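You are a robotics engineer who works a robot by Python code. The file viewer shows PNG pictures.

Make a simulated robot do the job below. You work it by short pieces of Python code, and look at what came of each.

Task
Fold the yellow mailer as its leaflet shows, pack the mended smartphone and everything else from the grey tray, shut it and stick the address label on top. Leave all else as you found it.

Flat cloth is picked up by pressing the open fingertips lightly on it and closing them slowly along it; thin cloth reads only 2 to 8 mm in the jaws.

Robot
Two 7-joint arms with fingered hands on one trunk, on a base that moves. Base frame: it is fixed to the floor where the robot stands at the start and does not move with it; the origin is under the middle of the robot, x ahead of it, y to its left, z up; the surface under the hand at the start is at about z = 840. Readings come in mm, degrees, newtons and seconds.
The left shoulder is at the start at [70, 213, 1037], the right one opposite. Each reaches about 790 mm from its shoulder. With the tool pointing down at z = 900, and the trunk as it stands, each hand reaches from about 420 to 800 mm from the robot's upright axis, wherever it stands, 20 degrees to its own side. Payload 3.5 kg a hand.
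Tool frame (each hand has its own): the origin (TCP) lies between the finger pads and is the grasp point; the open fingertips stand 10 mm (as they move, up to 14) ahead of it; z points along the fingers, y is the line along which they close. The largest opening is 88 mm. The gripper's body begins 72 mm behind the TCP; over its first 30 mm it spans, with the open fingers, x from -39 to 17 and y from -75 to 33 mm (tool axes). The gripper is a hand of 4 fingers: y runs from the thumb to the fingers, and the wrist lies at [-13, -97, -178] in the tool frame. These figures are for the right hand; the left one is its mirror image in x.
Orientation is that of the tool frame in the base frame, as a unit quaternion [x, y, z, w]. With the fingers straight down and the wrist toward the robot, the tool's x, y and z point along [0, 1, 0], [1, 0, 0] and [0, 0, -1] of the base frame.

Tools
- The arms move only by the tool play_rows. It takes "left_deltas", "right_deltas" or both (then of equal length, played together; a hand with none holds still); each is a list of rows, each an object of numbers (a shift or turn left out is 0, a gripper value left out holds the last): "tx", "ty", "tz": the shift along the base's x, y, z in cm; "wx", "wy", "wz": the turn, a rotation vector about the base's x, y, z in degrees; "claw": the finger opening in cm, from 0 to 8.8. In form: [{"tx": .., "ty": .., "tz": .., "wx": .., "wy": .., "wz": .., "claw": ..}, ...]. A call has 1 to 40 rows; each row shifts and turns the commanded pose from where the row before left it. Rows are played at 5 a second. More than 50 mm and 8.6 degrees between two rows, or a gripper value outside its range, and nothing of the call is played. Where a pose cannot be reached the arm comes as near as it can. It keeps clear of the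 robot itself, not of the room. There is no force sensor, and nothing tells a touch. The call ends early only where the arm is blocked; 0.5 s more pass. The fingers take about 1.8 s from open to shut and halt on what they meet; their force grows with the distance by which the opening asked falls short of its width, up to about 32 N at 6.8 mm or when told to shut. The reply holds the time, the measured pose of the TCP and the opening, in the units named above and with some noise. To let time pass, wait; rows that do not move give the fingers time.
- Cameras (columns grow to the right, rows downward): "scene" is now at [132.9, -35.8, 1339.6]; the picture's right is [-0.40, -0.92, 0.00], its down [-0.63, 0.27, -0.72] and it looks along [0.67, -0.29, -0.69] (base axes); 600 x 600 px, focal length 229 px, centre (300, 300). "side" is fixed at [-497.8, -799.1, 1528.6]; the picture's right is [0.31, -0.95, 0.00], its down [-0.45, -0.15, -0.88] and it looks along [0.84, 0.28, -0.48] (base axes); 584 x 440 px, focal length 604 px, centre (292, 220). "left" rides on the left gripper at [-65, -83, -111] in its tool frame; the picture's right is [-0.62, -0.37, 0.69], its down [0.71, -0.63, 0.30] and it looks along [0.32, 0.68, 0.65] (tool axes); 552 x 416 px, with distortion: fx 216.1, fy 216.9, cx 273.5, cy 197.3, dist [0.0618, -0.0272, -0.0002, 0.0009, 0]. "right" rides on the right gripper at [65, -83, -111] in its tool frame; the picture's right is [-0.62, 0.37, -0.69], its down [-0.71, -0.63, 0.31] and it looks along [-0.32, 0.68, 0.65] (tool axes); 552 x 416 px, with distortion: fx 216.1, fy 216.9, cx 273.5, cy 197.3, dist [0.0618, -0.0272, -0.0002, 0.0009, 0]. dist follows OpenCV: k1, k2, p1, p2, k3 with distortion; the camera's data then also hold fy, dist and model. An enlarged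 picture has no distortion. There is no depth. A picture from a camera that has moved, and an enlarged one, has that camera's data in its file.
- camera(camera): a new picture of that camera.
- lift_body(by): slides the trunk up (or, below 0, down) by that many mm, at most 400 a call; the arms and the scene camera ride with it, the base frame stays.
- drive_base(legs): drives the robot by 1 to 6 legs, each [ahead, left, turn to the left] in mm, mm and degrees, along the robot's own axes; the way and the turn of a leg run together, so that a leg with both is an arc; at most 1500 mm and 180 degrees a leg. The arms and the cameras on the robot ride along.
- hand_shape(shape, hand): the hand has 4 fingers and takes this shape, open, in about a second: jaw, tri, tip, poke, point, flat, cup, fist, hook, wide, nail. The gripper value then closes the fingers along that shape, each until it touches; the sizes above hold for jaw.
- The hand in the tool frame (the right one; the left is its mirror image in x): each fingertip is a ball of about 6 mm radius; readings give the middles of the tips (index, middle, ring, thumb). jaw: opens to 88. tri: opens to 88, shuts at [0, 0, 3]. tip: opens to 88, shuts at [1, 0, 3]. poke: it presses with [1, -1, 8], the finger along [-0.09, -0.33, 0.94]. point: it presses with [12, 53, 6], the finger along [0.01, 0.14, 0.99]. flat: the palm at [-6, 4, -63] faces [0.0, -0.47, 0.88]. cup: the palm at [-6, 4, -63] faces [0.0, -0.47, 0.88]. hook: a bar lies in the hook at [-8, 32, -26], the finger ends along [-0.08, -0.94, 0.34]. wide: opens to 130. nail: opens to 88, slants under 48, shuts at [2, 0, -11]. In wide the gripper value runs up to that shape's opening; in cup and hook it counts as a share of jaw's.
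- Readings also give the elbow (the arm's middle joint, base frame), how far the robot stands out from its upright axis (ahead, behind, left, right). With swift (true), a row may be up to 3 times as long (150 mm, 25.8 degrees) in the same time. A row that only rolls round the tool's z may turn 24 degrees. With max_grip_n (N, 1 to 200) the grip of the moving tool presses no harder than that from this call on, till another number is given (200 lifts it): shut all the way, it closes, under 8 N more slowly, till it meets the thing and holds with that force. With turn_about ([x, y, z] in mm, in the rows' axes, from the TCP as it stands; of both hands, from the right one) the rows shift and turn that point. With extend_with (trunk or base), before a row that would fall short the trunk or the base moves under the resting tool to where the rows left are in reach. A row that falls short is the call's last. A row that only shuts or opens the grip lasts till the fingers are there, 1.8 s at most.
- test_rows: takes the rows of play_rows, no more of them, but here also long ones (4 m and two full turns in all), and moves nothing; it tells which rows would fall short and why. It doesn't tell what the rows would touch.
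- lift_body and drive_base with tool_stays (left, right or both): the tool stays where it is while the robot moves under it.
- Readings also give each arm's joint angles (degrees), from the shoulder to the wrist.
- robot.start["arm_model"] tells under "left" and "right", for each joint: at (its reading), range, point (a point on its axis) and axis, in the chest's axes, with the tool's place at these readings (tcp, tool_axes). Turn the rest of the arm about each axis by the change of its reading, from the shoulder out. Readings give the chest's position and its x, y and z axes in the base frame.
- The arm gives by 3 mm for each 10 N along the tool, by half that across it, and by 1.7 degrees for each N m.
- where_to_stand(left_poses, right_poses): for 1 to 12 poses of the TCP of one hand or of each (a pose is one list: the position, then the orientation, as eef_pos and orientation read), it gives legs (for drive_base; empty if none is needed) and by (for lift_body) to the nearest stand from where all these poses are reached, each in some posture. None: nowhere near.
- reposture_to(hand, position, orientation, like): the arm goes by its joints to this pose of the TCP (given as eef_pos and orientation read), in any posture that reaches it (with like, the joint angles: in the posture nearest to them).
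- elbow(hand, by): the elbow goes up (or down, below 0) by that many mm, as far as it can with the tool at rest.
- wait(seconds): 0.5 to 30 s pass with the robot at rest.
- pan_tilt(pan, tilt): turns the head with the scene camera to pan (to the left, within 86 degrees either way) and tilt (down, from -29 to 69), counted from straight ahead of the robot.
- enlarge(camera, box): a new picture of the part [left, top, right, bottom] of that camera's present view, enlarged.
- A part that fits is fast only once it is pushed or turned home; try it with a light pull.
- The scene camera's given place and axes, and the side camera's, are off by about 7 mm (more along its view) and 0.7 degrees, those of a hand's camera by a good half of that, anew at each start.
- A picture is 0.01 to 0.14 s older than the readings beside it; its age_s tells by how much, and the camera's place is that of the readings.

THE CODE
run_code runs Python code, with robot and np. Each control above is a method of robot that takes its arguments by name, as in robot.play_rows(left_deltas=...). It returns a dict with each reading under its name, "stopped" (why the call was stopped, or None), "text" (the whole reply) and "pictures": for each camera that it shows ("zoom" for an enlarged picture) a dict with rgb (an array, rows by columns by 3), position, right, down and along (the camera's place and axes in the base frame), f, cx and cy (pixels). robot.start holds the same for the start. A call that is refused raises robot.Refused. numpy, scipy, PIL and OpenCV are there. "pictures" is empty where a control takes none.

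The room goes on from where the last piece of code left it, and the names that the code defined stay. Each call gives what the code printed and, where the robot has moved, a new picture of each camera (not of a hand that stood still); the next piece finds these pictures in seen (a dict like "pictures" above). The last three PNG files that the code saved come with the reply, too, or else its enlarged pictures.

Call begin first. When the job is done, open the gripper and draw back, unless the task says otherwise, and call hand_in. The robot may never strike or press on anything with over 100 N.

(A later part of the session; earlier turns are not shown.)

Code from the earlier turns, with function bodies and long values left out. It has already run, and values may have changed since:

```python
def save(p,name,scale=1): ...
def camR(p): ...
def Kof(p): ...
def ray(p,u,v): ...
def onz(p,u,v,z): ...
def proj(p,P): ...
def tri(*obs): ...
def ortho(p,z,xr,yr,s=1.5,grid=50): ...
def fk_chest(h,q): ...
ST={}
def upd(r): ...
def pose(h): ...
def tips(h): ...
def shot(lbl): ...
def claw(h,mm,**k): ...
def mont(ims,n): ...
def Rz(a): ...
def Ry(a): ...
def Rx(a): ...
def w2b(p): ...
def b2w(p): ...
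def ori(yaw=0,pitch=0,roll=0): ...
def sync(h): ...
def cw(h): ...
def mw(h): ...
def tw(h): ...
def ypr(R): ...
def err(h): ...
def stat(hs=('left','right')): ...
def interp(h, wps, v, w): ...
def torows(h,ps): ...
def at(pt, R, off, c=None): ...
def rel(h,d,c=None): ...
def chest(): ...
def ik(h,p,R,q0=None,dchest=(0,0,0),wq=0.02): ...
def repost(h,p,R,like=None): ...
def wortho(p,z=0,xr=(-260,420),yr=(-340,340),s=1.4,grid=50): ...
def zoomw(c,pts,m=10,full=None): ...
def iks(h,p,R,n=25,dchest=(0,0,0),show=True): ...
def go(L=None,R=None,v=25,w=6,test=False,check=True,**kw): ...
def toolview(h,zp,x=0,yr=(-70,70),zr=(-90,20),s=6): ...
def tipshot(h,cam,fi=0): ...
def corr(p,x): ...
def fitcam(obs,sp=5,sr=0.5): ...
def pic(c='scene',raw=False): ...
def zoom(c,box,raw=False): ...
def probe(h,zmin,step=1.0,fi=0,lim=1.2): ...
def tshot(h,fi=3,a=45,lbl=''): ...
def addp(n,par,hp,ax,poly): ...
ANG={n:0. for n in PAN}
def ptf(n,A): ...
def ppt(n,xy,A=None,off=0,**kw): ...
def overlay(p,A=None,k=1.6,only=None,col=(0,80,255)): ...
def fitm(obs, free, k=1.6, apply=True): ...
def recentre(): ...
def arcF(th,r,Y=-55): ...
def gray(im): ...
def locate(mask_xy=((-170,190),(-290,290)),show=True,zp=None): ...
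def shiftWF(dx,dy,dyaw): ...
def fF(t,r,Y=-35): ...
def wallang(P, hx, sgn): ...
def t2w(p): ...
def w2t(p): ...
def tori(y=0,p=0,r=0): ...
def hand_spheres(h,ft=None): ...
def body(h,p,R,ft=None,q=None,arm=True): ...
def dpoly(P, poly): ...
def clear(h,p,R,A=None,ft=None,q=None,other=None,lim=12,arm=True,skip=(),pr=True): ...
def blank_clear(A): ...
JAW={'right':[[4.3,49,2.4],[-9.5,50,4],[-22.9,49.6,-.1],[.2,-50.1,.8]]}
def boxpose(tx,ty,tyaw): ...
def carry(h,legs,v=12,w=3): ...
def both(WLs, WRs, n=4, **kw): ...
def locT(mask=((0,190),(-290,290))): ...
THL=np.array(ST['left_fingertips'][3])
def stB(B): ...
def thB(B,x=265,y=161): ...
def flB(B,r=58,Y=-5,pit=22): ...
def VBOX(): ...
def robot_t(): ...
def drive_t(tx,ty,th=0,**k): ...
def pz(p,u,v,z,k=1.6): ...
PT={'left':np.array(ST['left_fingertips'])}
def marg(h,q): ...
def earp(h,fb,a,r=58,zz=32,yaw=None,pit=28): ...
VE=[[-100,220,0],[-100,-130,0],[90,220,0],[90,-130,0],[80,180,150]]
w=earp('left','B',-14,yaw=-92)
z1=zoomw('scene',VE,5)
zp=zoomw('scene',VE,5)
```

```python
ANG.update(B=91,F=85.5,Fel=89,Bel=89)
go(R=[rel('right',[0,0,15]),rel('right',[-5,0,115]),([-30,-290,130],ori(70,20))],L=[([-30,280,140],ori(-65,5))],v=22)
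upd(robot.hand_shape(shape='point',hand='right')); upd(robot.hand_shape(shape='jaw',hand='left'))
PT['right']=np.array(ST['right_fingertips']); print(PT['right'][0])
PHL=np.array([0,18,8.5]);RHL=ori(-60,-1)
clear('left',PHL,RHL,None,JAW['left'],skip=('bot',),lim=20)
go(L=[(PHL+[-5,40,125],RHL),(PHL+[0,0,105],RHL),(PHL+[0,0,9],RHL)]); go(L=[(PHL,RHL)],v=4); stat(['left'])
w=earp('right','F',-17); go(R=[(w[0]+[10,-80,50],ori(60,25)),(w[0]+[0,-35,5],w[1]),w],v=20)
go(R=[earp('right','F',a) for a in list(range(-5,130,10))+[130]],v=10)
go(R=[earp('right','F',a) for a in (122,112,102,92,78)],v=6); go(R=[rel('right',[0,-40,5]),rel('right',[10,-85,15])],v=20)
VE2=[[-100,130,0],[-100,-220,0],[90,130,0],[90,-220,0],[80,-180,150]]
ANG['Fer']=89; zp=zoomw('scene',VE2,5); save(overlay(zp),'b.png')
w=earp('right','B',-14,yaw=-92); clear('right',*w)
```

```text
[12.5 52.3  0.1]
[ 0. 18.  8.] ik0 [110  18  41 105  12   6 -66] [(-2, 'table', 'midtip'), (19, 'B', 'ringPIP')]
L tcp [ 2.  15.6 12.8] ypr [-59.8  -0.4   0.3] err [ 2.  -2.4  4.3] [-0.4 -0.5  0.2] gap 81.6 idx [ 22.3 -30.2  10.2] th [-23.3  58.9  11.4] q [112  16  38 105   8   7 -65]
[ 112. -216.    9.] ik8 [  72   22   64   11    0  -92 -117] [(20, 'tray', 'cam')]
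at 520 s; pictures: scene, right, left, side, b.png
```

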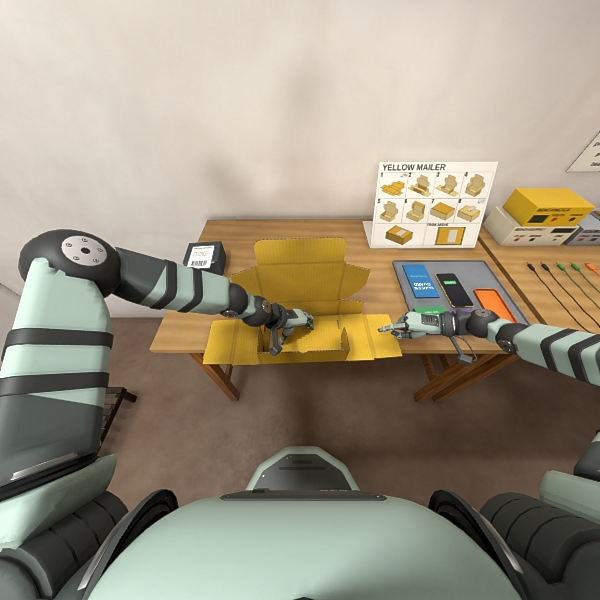

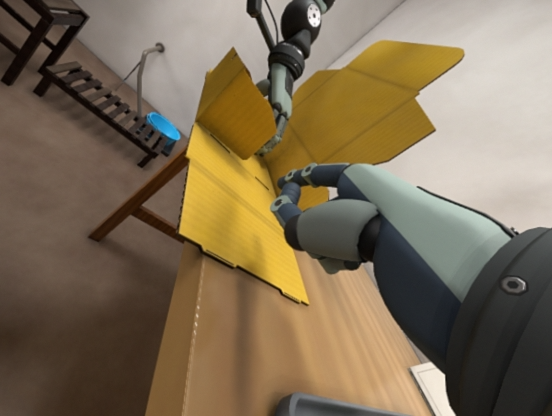

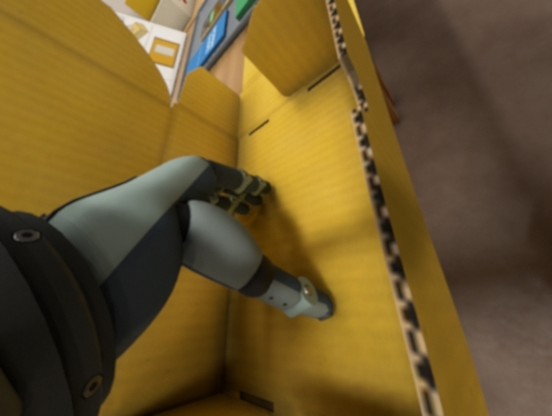

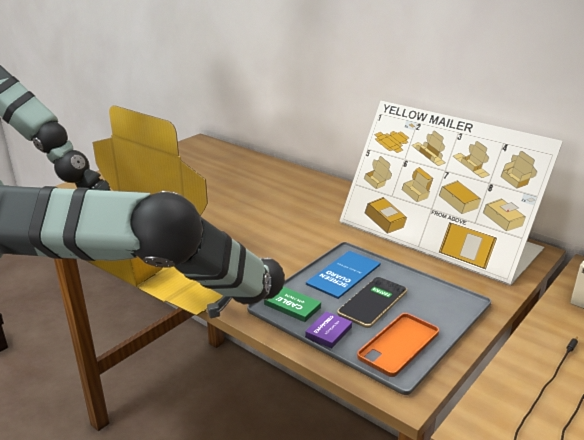

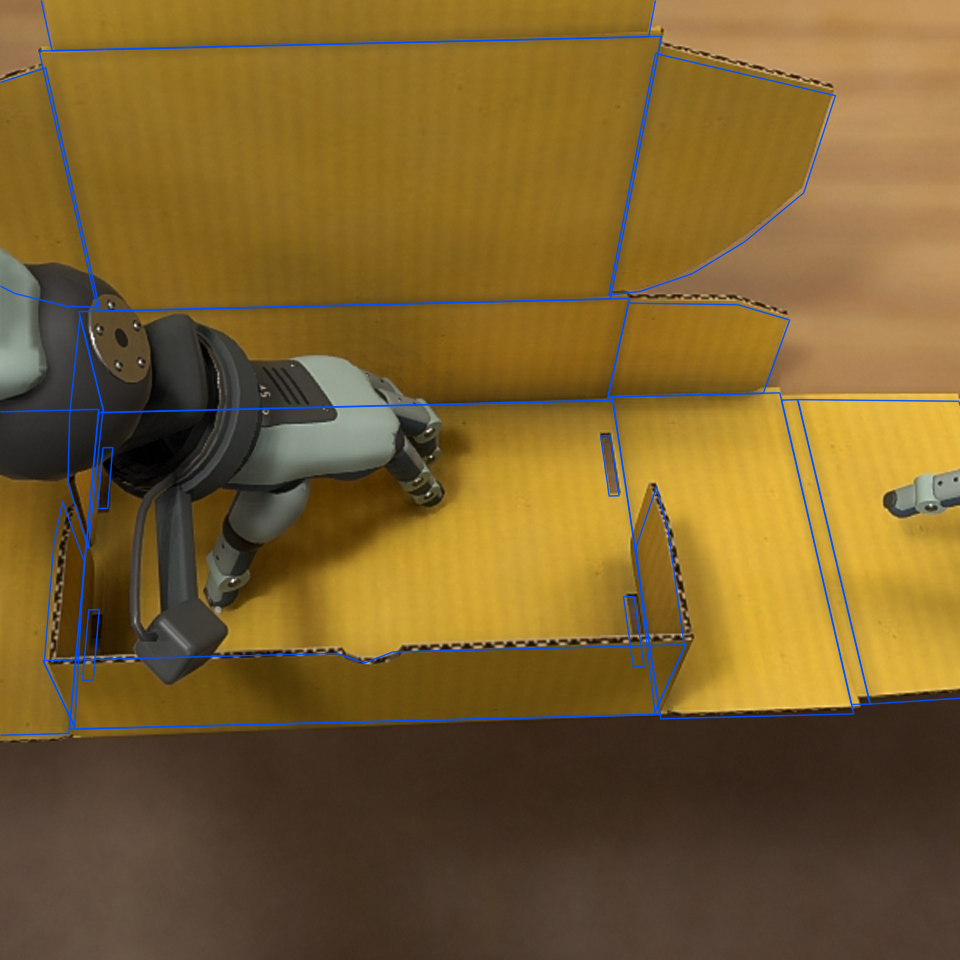

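```python
shiftWF(0.3,0,0.6)
def eb(a): return earp('right','B',a,yaw=-85,pit=25)
w=eb(-14); go(R=[(w[0]+[-3,-30,14],w[1]),w],v=20); print(tw('right')[0])
go(R=[eb(a) for a in list(range(-5,120,10))+[123,131]],v=9)
go(R=[eb(a) for a in (122,112,102,92,78)],v=6); go(R=[rel('right',[0,-40,5]),rel('right',[-30,-110,60])],v=20)
ANG['Ber']=89; zp=zoomw('scene',VE2,5); save(overlay(zp),'b.png')
```

```text
WF [ 460.7 -100.6  840. ] -19.18
[  99.  -168.5   35.5]
at 533 s; pictures: scene, right, side, b.png
```

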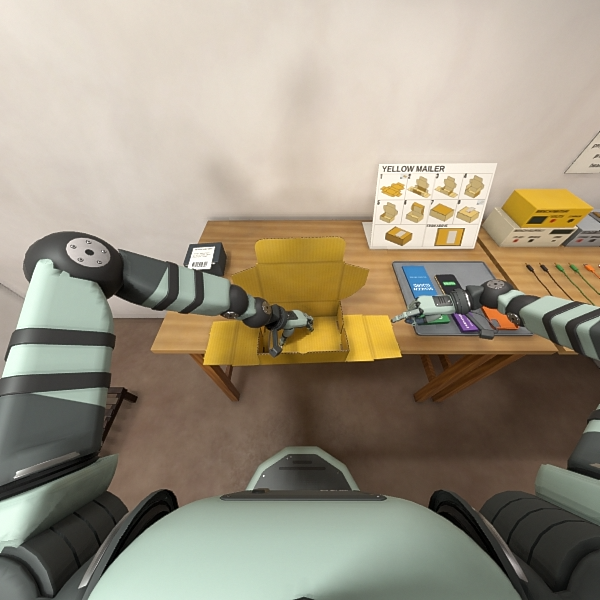

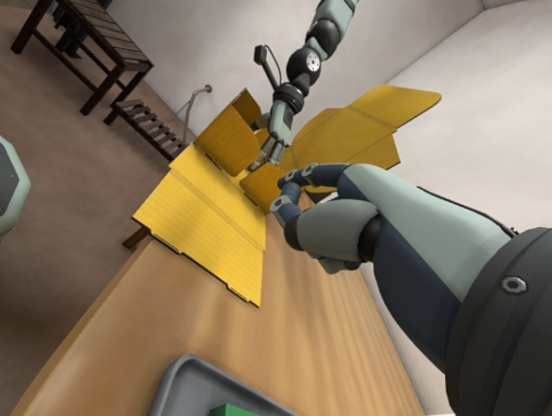

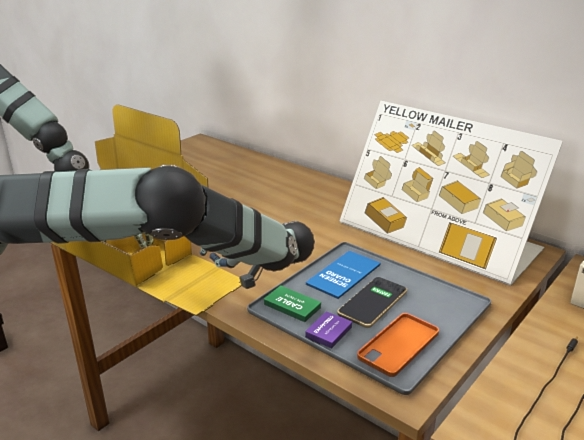

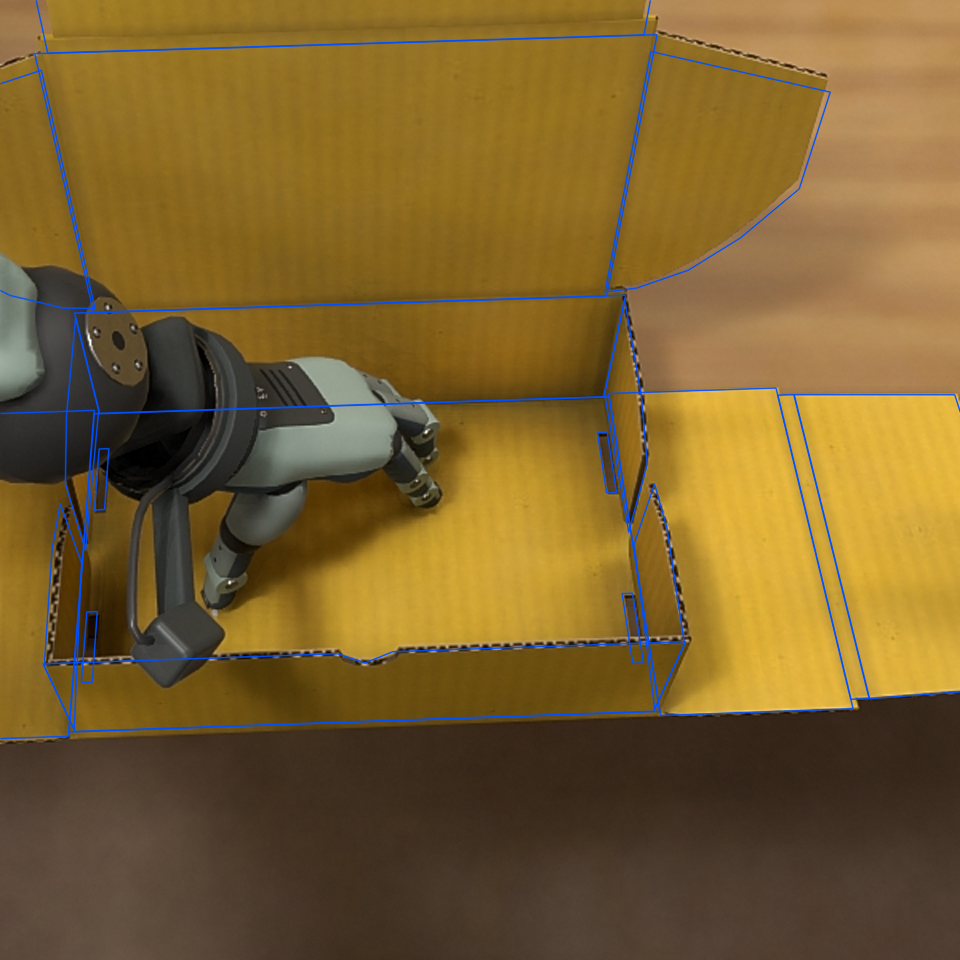

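```python
ANG.update(B=89.5)
def ng(B): return at(ppt('Wr',(76.2+150,-122),off=7.5,B=B),ori(35,35),PT['right'][0])
w=ng(100); clear('right',*w,other=cw('left'),lim=15); clear('right',*ng(85),dict(B=85),other=cw('left'),lim=15)
go(R=[(w[0]+[-20,-60,0],ori(55,30)),w],v=20); go(R=[ng(92),ng(85)],v=4); go(R=[ng(100)],v=8)
go(R=[([-60,-300,120],ori(80,25))],v=22)
upd(robot.hand_shape(shape='nail',hand='right')); claw('right',45); THR=np.array(ST['right_fingertips'][3]); print(THR)
THS={'left':THL,'right':THR}
def stS(n,S,ex=0):
    e=min(1,max(S,0)/35); return {'S'+n:S,'P'+n:11*e+ex*0.6,'I'+n:9*e+ex*0.4}
def thS(h,S,ex=0,x=-62,y=266,yaw=88,pit=28):
    s=1 if h=='left' else -1; n=h[0]; return at(ppt('I'+n,(x,s*y),off=-7.5,**stS(n,S,ex)),ori(-s*yaw,pit),THS[h])
q=None
for S,ex,x in ((0,0,-62),(8,0,-62),(20,0,-50),(45,0,-30),(70,0,-25),(90,0,-25),(90,20,-25)):
    q=clear('right',*thS('right',S,ex,x),stS('r',S,ex),None,q,other=cw('left'),lim=8)
zp=zoomw('scene',VBOX(),5); ANG['B']=86; save(overlay(zp),'b.png')
```

```text
[  16. -157.  118.] ik0 [116  64  29 126 -22  18 -97] []
[  55. -157.  122.] ik0 [114  59  33 118 -20  16 -90] [(-1, 'Wr', 'idxtip'), (8, 'Wr', 'idxDIP'), (10, 'lid', 'idxtip')]
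[  1.6 -28.7 -10.9]
[ -59. -236.   -2.] ik0 [ 100   56   25   87  -23  -55 -114] [(0, 'Ir', 'thtip'), (2, 'Ir', 'thIP'), (5, 'table', 'thIP')]
[ -59. -235.   24.] ik0 [ 107   58   23   91  -20  -55 -113] [(0, 'Ir', 'thtip'), (4, 'Ir', 'thIP')]
[ -47. -225.   61.] ik0 [ 114   58   22   94  -17  -55 -110] [(0, 'Ir', 'thtip'), (6, 'Ir', 'thIP')]
[ -27. -180.  120.] ik0 [ 121   55   26   98  -14  -52 -103] [(0, 'Ir', 'thtip')]
[ -22. -123.  148.] ik0 [122  50  32 103 -13 -44 -97] [(0, 'Ir', 'thtip')]
[-22. -72. 152.] ik0 [120  44  36 106 -14 -37 -94] [(0, 'Ir', 'thtip')]
[-22. -51. 142.] ik0 [117  42  37 106 -15 -33 -93] [(0, 'Ir', 'thtip')]
at 544 s; pictures: scene, right, side, b.png
```

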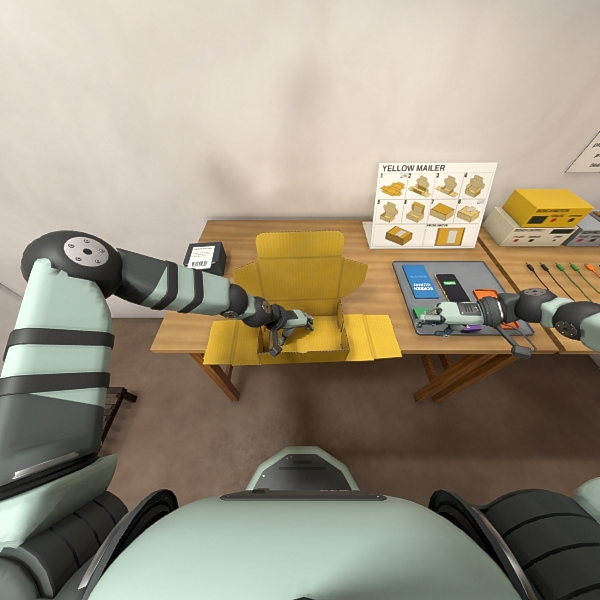

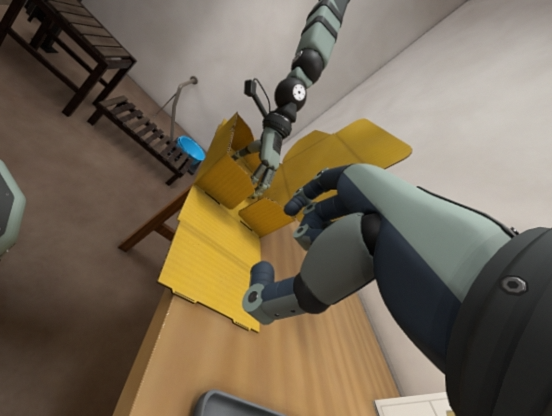

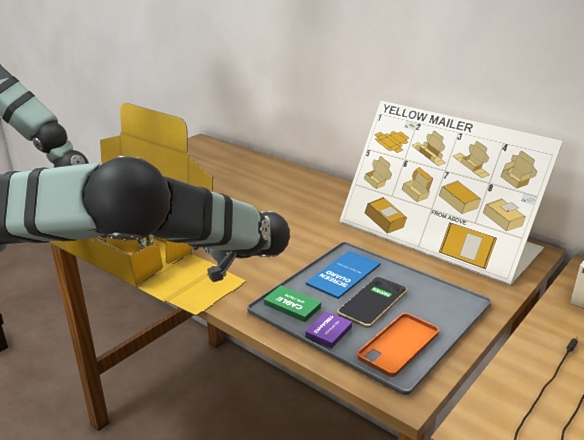

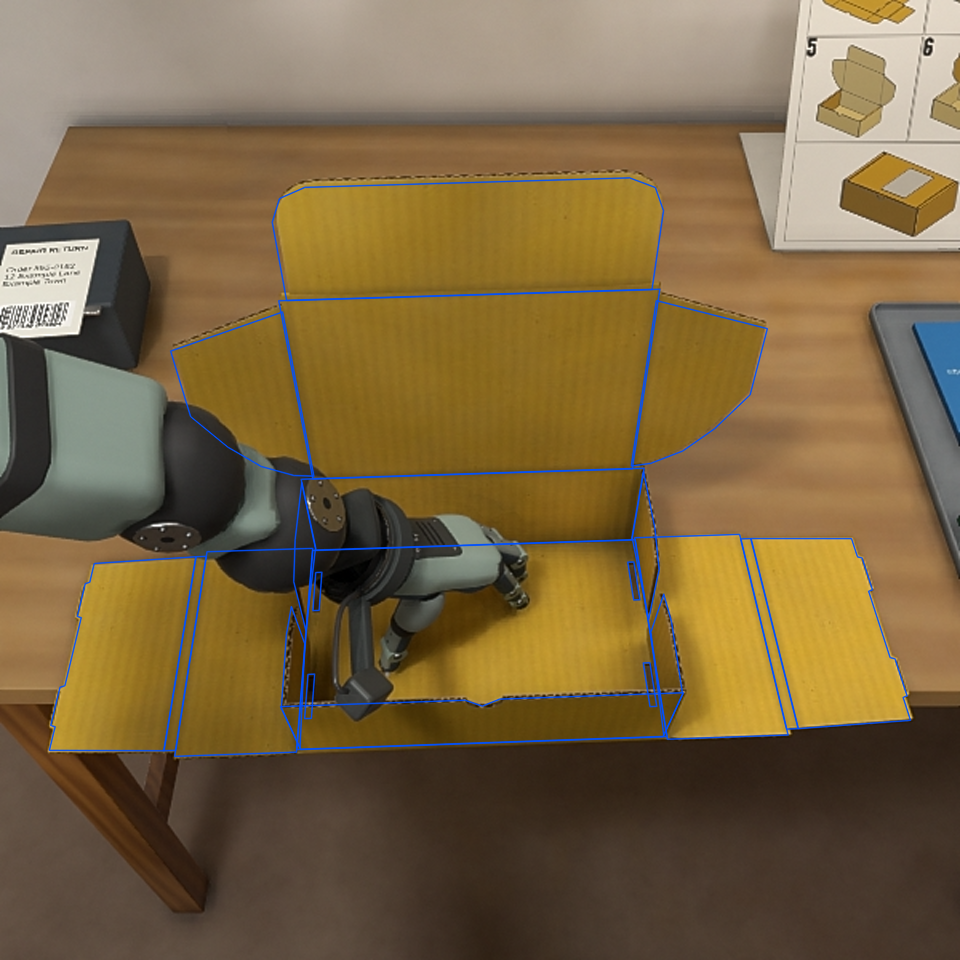

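```python
ANG['B']=85
Rr=ori(88,28)
go(R=[at([-64,-315,50],Rr,THR),at([-64,-298,-10],Rr,THR)],v=15); go(R=[at([-63,-266,-9.5],Rr,THR)],v=8); im0=tshot('right',a=80)
go(R=[thS('right',S,0,x) for S,x in ((0,-63),(4,-63),(8,-62),(14,-60),(20,-57),(28,-54),(36,-52),(44,-50),(52,-50))],v=12)
save(np.hstack([im0,tshot('right',a=110)]),'a.png')
VS={'r':[[-90,30,0],[-90,-290,0],[90,30,0],[90,-290,0],[80,-180,170]],'l':[[-90,-30,0],[-90,290,0],[90,-30,0],[90,290,0],[80,180,170]]}
zp=zoomw('scene',VS['r'],5); save(overlay(zp,dict(ANG,**stS('r',52))),'b.png'); stat()
```

```text
L tcp [ 3.1 14.5 12.8] ypr [-60.5  -0.2   0.5] err [ 3.2 -3.5  4.3] [-0.5 -0.8  0.1] gap 81.8 idx [ 22.9 -31.5  10.4] th [-21.5  58.1  11.2] q [113  17  38 106   9   6 -64]
R tcp [ -47.  -164.1  131.5] ypr [87.9 28.2 -0.1] err [0.4 1.6 1.3] [ 0.2 -0.1 -0.1] gap 44.6 idx [ -46.2 -144.1  154.9] th [ -47.7 -195.   127. ] q [ 128   55   22  106  -13  -48 -102]
at 552 s; pictures: scene, right, side, a.png, b.png
```

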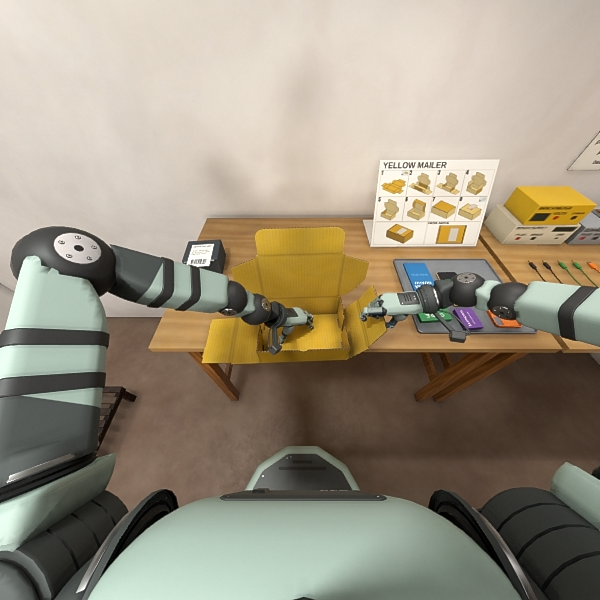

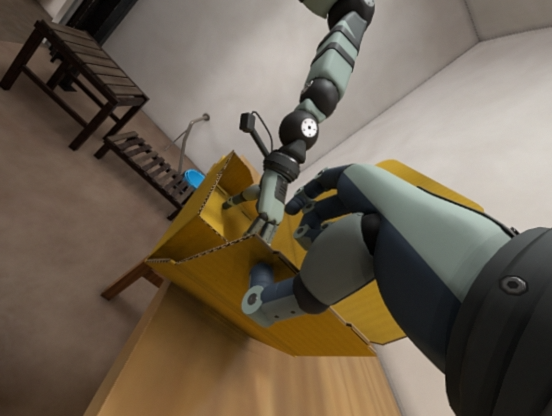

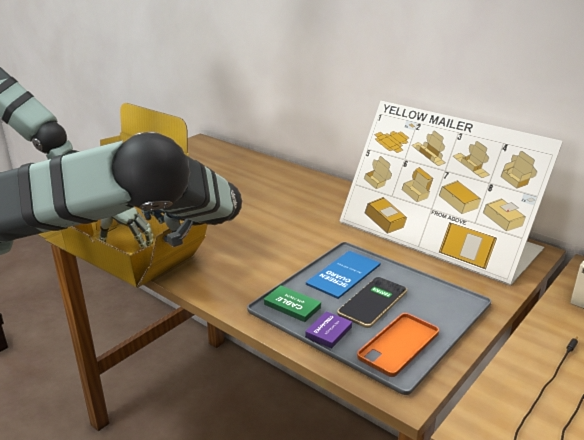

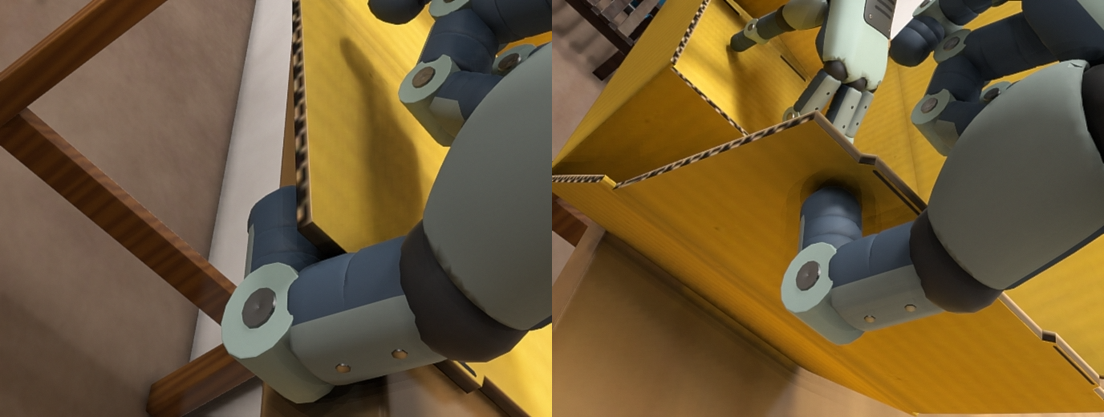

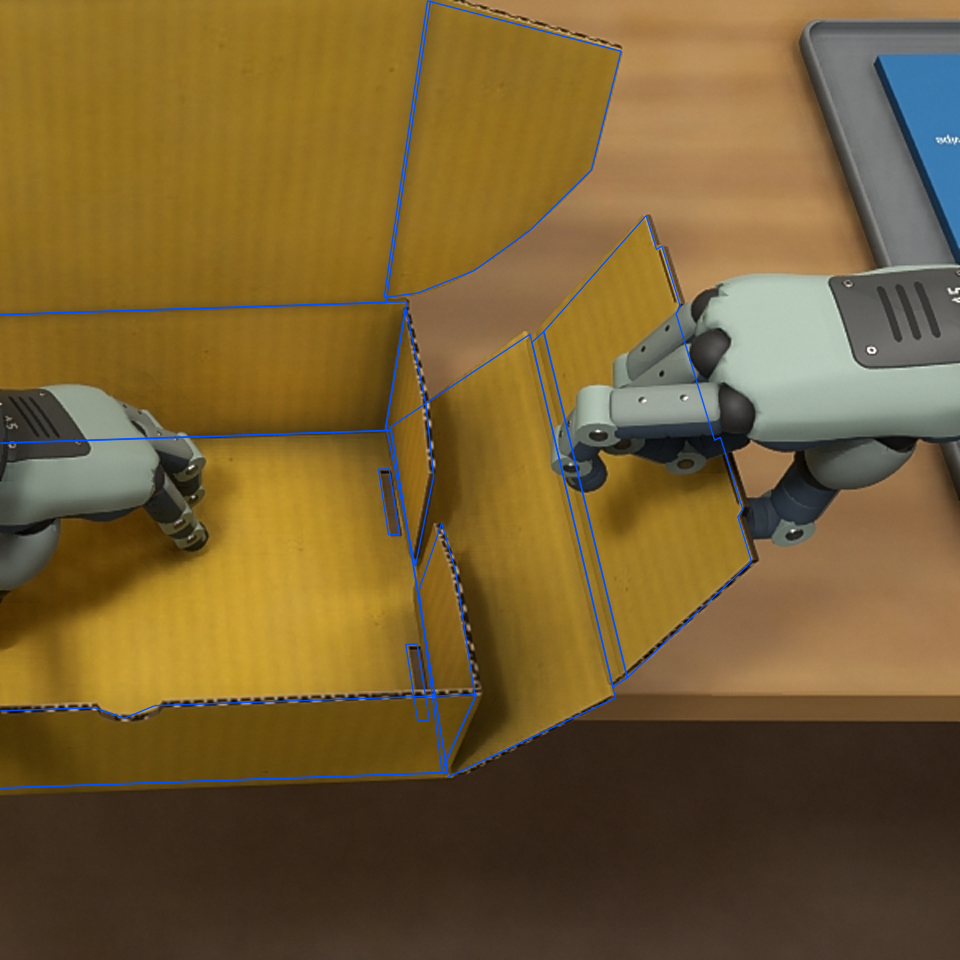

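```python
go(R=[thS('right',S,ex,-50) for S,ex in ((60,0),(68,0),(76,0),(84,0),(90,0),(90,10),(90,20))],v=10)
save(tshot('right',a=130),'a.png')
zp=zoomw('scene',VS['r'],5); save(overlay(zp,dict(ANG,**stS('r',90,20))),'b.png'); stat()
```

```text
L tcp [ 3.4 14.6 12.8] ypr [-60.4  -0.2   0.5] err [ 3.5 -3.4  4.3] [-0.5 -0.8  0.2] gap 81.8 idx [ 23.3 -31.4  10.4] th [-21.3  58.2  11.2] q [113  17  38 106   9   6 -64]
R tcp [-46.5 -49.3 143.7] ypr [87.9 28.2 -0.1] err [0.8 1.4 1.2] [ 0.2 -0.1 -0.1] gap 45.8 idx [-45.8 -29.4 167.1] th [-48.4 -80.6 140.1] q [122  44  34 113 -14 -30 -94]
at 556 s; pictures: scene, right, side, a.png, b.png
```

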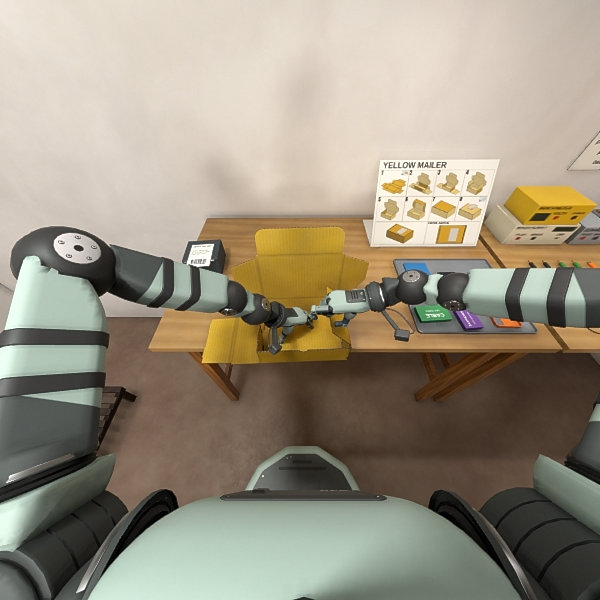

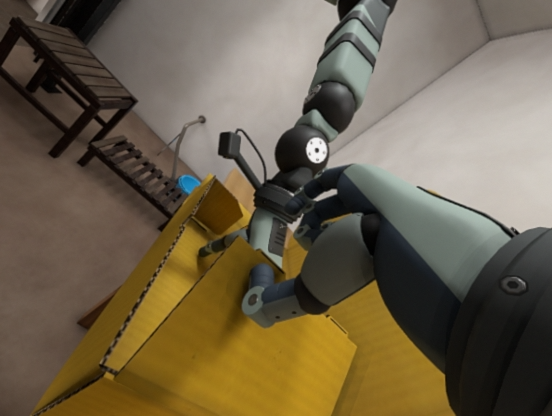

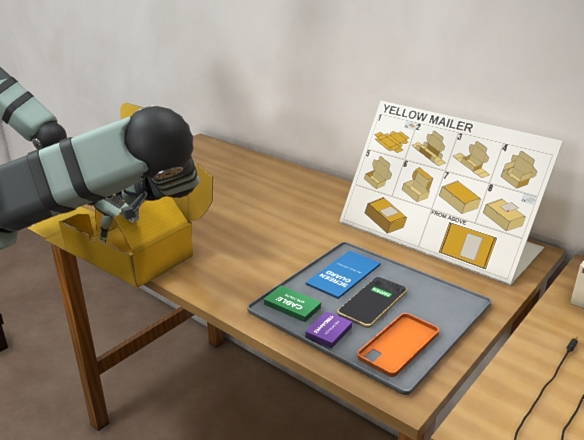

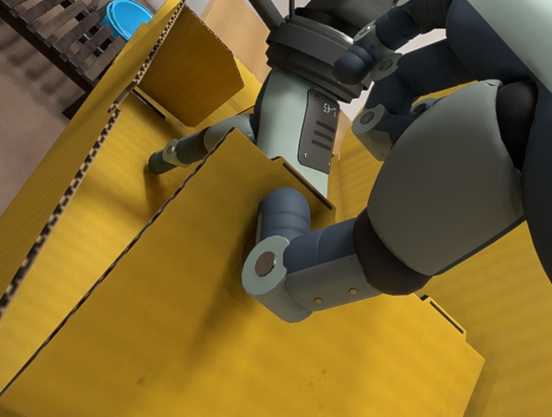

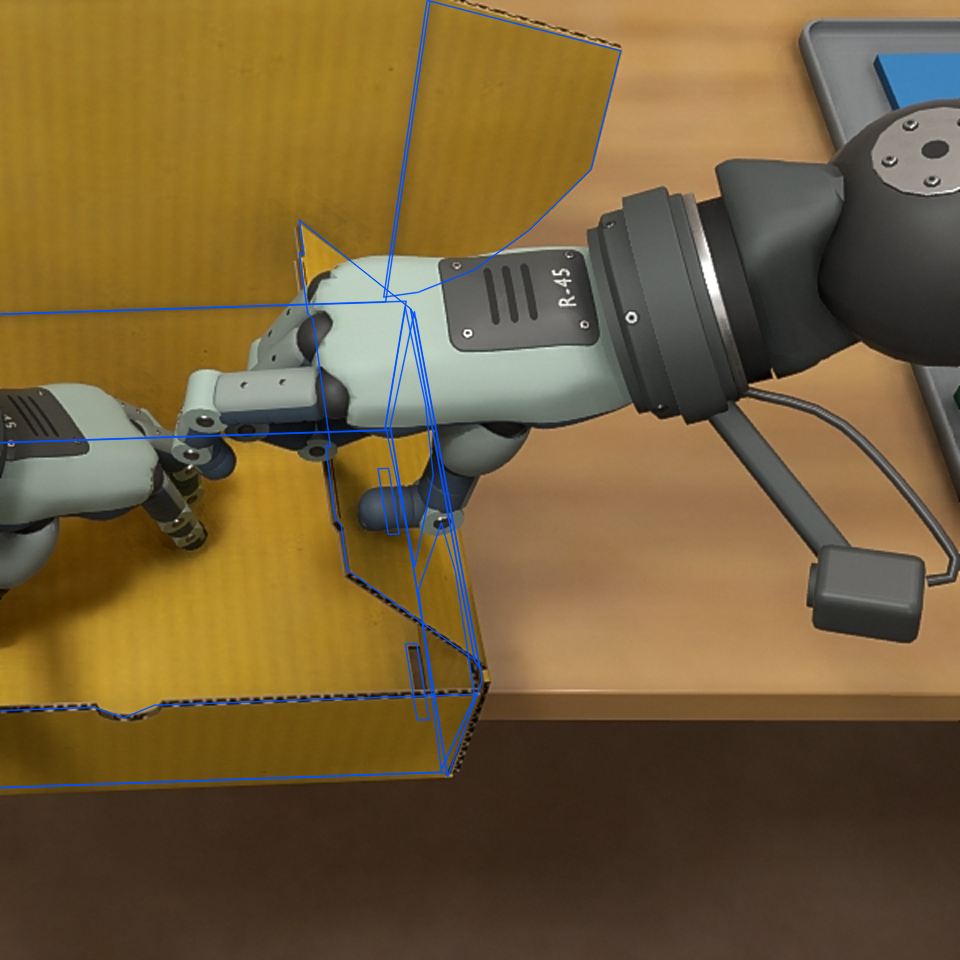

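```python
go(R=[thS('right',S,ex,-50) for S,ex in ((90,5),(84,0),(76,0),(68,0),(60,0),(52,0),(44,0))],v=9)
go(R=[rel('right',[0,-15,15]),rel('right',[0,-50,70])],v=15)
go(L=[rel('left',[0,0,14])],v=7); PHL=np.array([-2,55,8.0]); go(L=[(PHL+[0,0,13],RHL)],v=15); go(L=[(PHL,RHL)],v=4)
upd(robot.hand_shape(shape='jaw',hand='right'))
ANG.update(Sr=55,Pr=3,Ir=3); zp=zoomw('scene',VS['r'],5); save(overlay(zp),'b.png'); stat()
```

```text
L tcp [-0.8 53.7 11.4] ypr [-59.8  -0.3   0.4] err [ 1.2 -1.3  3.4] [-0.4 -0.7  0.2] gap 81.5 idx [19.5  7.9  8.9] th [-26.   97.    9.9] q [115  22  34 110   7   6 -68]
R tcp [ -46.9 -229.6  188.4] ypr [88.1 28.  -0.2] err [0.4 2.7 0.2] [ 0.  -0.2 -0. ] gap 81.9 idx [ -49.4 -184.3  210. ] th [ -49.3 -271.6  162.9] q [ 142   62   17  101   -6  -62 -101]
at 568 s; pictures: scene, right, left, side, b.png
```

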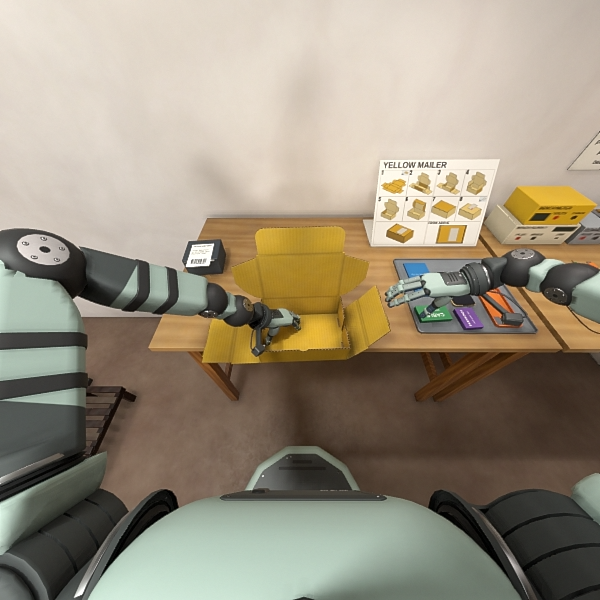

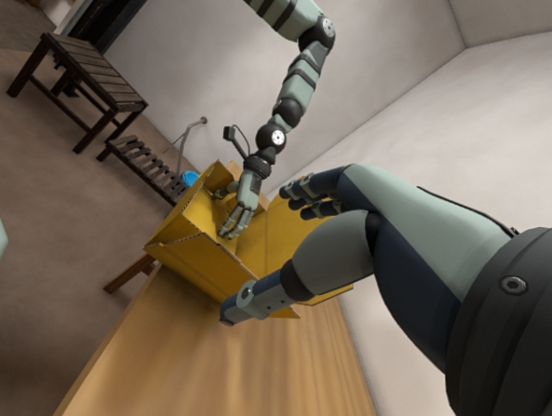

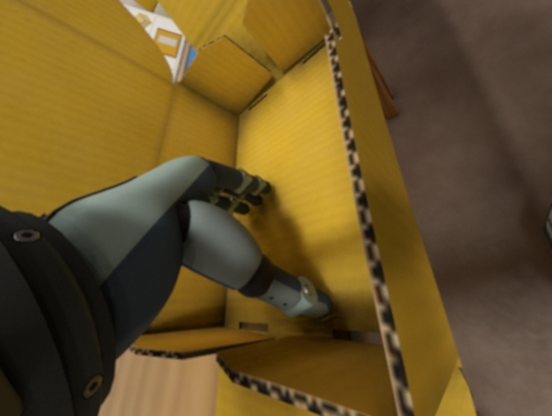

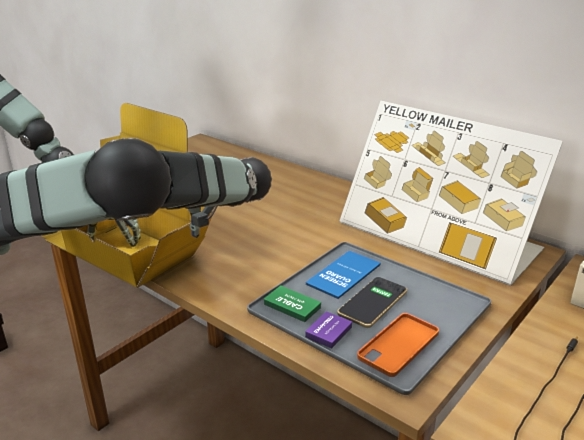

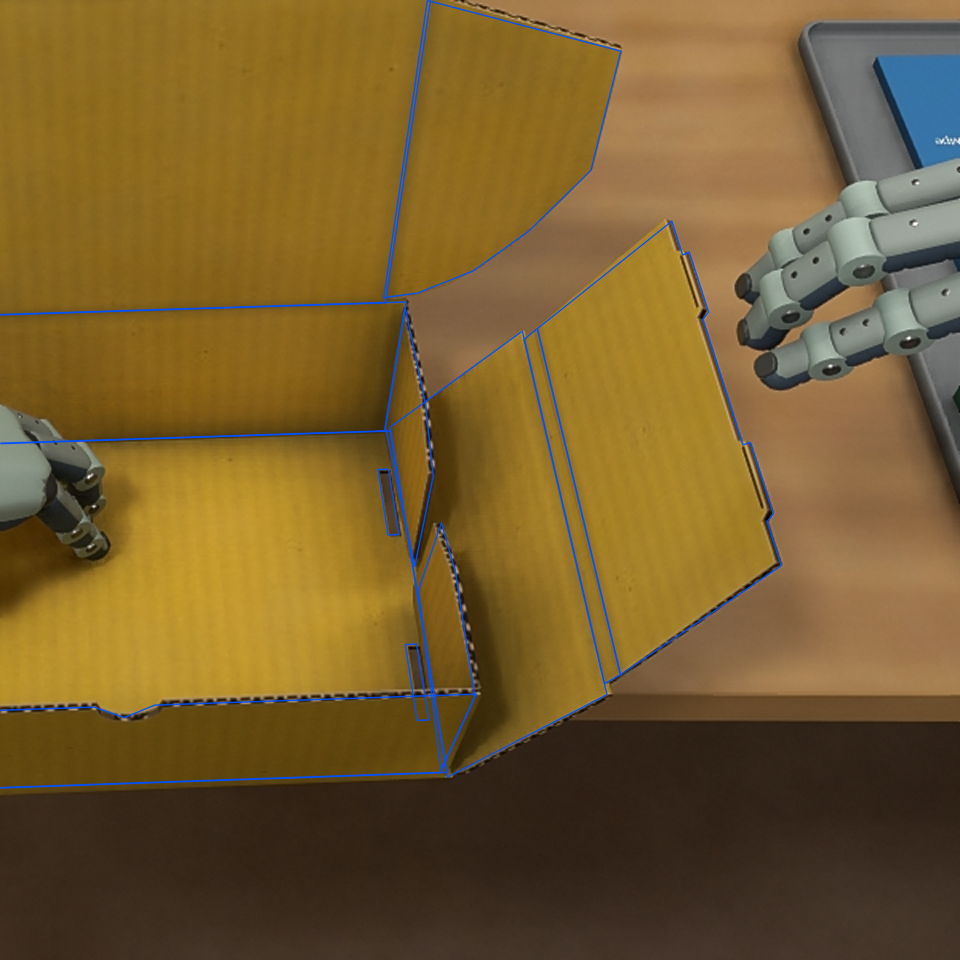

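```python
def jawft(h,g):
    y=g/2+6; f=np.array([[5,y,2.7],[-9,y,3.4],[-23,y,0],[0,-y,2]]); return f*[1 if h=='right' else -1,1,1]
def split(phi):
    P=min(90,0.6*phi); return P,phi-P
def rollp(h,S,phi,r=None,zt=None,yt=126.7,X=-9):
    s=1 if h=='left' else -1;n=h[0];P,I=split(phi); A={'S'+n:S,'P'+n:P,'I'+n:I}
    if r is None: r=np.interp(phi,[0,90,180],[54,52,45])
    F=ppt('I'+n,(0,s*(203.5+r)),off=-7.5,**A); f=np.array([-s*F[1],F[2]])   # inward-positive coordinates
    if zt is None: zt=np.interp(phi,[90,105,120,135,150,165,180],[62,58,52,45,39,35,34])
    t=np.array([-yt-max(0,80-phi)*0.7,zt]); d=f-t; L=np.linalg.norm(d); a=np.degrees(np.arctan2(d[1],d[0]))
    if S<88 or L>100 or a>35:
        a=35; L=100 if phi<45 else min(L,100); t=f-L*np.array([np.cos(np.radians(a)),np.sin(np.radians(a))])
    m=(f+t)/2; R=ori(-s*90,a); return at([X,-s*m[0],m[1]],R,[0,0,2.7],float(np.clip(L-12,0,88))),A
SEQ=[(46,0),(54,3),(62,7),(70,12),(78,18),(84,23),(89,30),(89,45),(89,60),(89,75),(89,90),(89,105),(89,120),(89,135),(89,150),(89,165),(89,180)]
q=None
for S,ph in SEQ:
    w,A=rollp('right',S,ph); print(S,ph,'gap %.0f pitch %.0f'%(w[2],ypr(w[1])[1]),end=' ')
    q=clear('right',w[0],w[1],A if S>50 else None,jawft('right',w[2]),q,other=cw('left'),lim=5)
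```

```text
46 0 gap 88 pitch 35 [  -9. -263.   70.] ik0 [  95   59   46   73  -19  -74 -105] []
54 3 gap 88 pitch 35 [  -9. -246.   85.] ik0 [ 100   59   43   78  -17  -71 -104] [(-2, 'Ir', 'midDIP'), (-1, 'Ir', 'idxDIP')]
62 7 gap 88 pitch 35 [  -9. -227.   98.] ik0 [ 104   59   42   82  -16  -68 -104] [(0, 'Ir', 'idxtip'), (0, 'Ir', 'midtip')]
70 12 gap 88 pitch 35 [  -9. -204.  107.] ik0 [ 106   58   42   86  -15  -64 -103] [(0, 'Ir', 'idxtip'), (0, 'Ir', 'midtip')]
78 18 gap 88 pitch 35 [  -9. -179.  112.] ik0 [ 107   57   42   89  -14  -60 -102] [(0, 'Ir', 'idxtip'), (0, 'Ir', 'midtip')]
84 23 gap 88 pitch 35 [  -9. -160.  113.] ik0 [ 107   55   43   91  -14  -57 -102] [(-1, 'Ir', 'midtip'), (0, 'Ir', 'idxtip')]
89 30 gap 88 pitch 35 [  -9. -141.  110.] ik0 [ 106   54   43   93  -14  -54 -102] [(-1, 'Ir', 'midtip'), (0, 'Ir', 'idxtip')]
89 45 gap 82 pitch 35 [  -9. -125.  104.] ik0 [ 104   52   44   94  -15  -51 -102] [(-1, 'Ir', 'midtip'), (0, 'Ir', 'idxtip')]
89 60 gap 75 pitch 35 [  -9. -112.   96.] ik0 [ 103   50   45   94  -15  -49 -102] [(-1, 'Ir', 'midtip'), (0, 'Ir', 'idxtip')]
89 75 gap 66 pitch 35 [  -9. -100.   86.] ik0 [ 101   48   45   94  -16  -47 -102] [(-1, 'Ir', 'midtip'), (0, 'Ir', 'idxtip'), (4, 'Sr', 'thtip')]
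89 90 gap 59 pitch 25 [ -9. -95.  79.] ik0 [ 109   44   41   97   -8  -41 -103] [(-1, 'Ir', 'midtip'), (0, 'Ir', 'idxtip'), (0, 'Sr', 'thtip'), (2, 'Fer', 'thtip')]
89 105 gap 55 pitch 17 [ -9. -95.  70.] ik0 [ 113   40   38   99   -2  -37 -103] [(-1, 'Ir', 'midtip'), (0, 'Ir', 'idxtip'), (0, 'Sr', 'thtip'), (2, 'Fer', 'thtip')]
89 120 gap 50 pitch 11 [ -9. -97.  61.] ik0 [ 115   37   36   99    2  -34 -103] [(-1, 'Ir', 'midtip'), (0, 'Ir', 'idxtip'), (0, 'Sr', 'thtip'), (2, 'Fer', 'thtip')]
89 135 gap 43 pitch 7 [  -9. -100.   51.] ik0 [ 115   35   35   99    4  -33 -103] [(0, 'Ir', 'idxtip'), (0, 'Ir', 'midtip'), (0, 'Sr', 'thtip'), (2, 'Fer', 'thtip')]
89 150 gap 33 pitch 4 [  -9. -104.   43.] ik0 [ 116   33   35   99    5  -32 -103] [(0, 'Ir', 'idxtip'), (0, 'Ir', 'midtip'), (0, 'Sr', 'thtip'), (2, 'Fer', 'thtip')]
89 165 gap 22 pitch 3 [  -9. -110.   39.] ik0 [ 116   33   34   99    6  -31 -103] [(0, 'Ir', 'idxtip'), (0, 'Ir', 'midtip'), (0, 'Sr', 'thtip'), (2, 'Fer', 'thtip')]
89 180 gap 11 pitch 1 [  -9. -115.   37.] ik0 [ 117   32   33   99    7  -31 -103] [(0, 'Ir', 'idxtip'), (0, 'Ir', 'midtip'), (0, 'Sr', 'thtip'), (2, 'Fer', 'thtip')]
at 568 s; pictures: none, as the robot has not moved
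```

```python
def quant(wps,g0):
    out=[]
    for w in wps:
        if abs(w[2]-g0)>=3.05: g0=w[2]; out.append(w)
        else: out.append(w[:2])
    return out,g0
w,_=rollp('right',42,0); go(R=[(w[0]+[-10,-25,50],w[1]),w[:2]],v=18)
wps=[rollp('right',S,ph)[0] for S,ph in SEQ[:7]+[(89,p) for p in np.arange(37.5,91,7.5)]]
wq,G=quant(wps,88); go(R=wq,v=11,w=6); stat()
A=rollp('right',89,90)[1]
zp=zoomw('scene',VS['r'],5); save(overlay(zp,dict(ANG,**A)),'b.png')
z2=zoomw('right',[[-85,-130,0],[-85,-30,0],[-85,-130,100],[-85,-30,100]],5); save(z2,'a.png',1.5)
```

```text
L tcp [ 0.4 55.4 12.4] ypr [-59.6  -0.1   0.5] err [2.4 0.4 4.4] [-0.6 -0.9  0.4] gap 81.3 idx [20.8  9.7 10.1] th [-25.   98.6  10.7] q [115  22  34 110   6   6 -68]
R tcp [ -7.4 -94.2  83.2] ypr [90.1 25.3 -0.6] err [1.6 1.3 3.8] [ 0.5 -0.5 -0.2] gap 22.4 idx [-11.9 -83.   85.7] th [  -9.4 -102.4   79.7] q [ 110   43   37   97  -12  -40 -101]
at 577 s; pictures: scene, right, side, b.png, a.png
```

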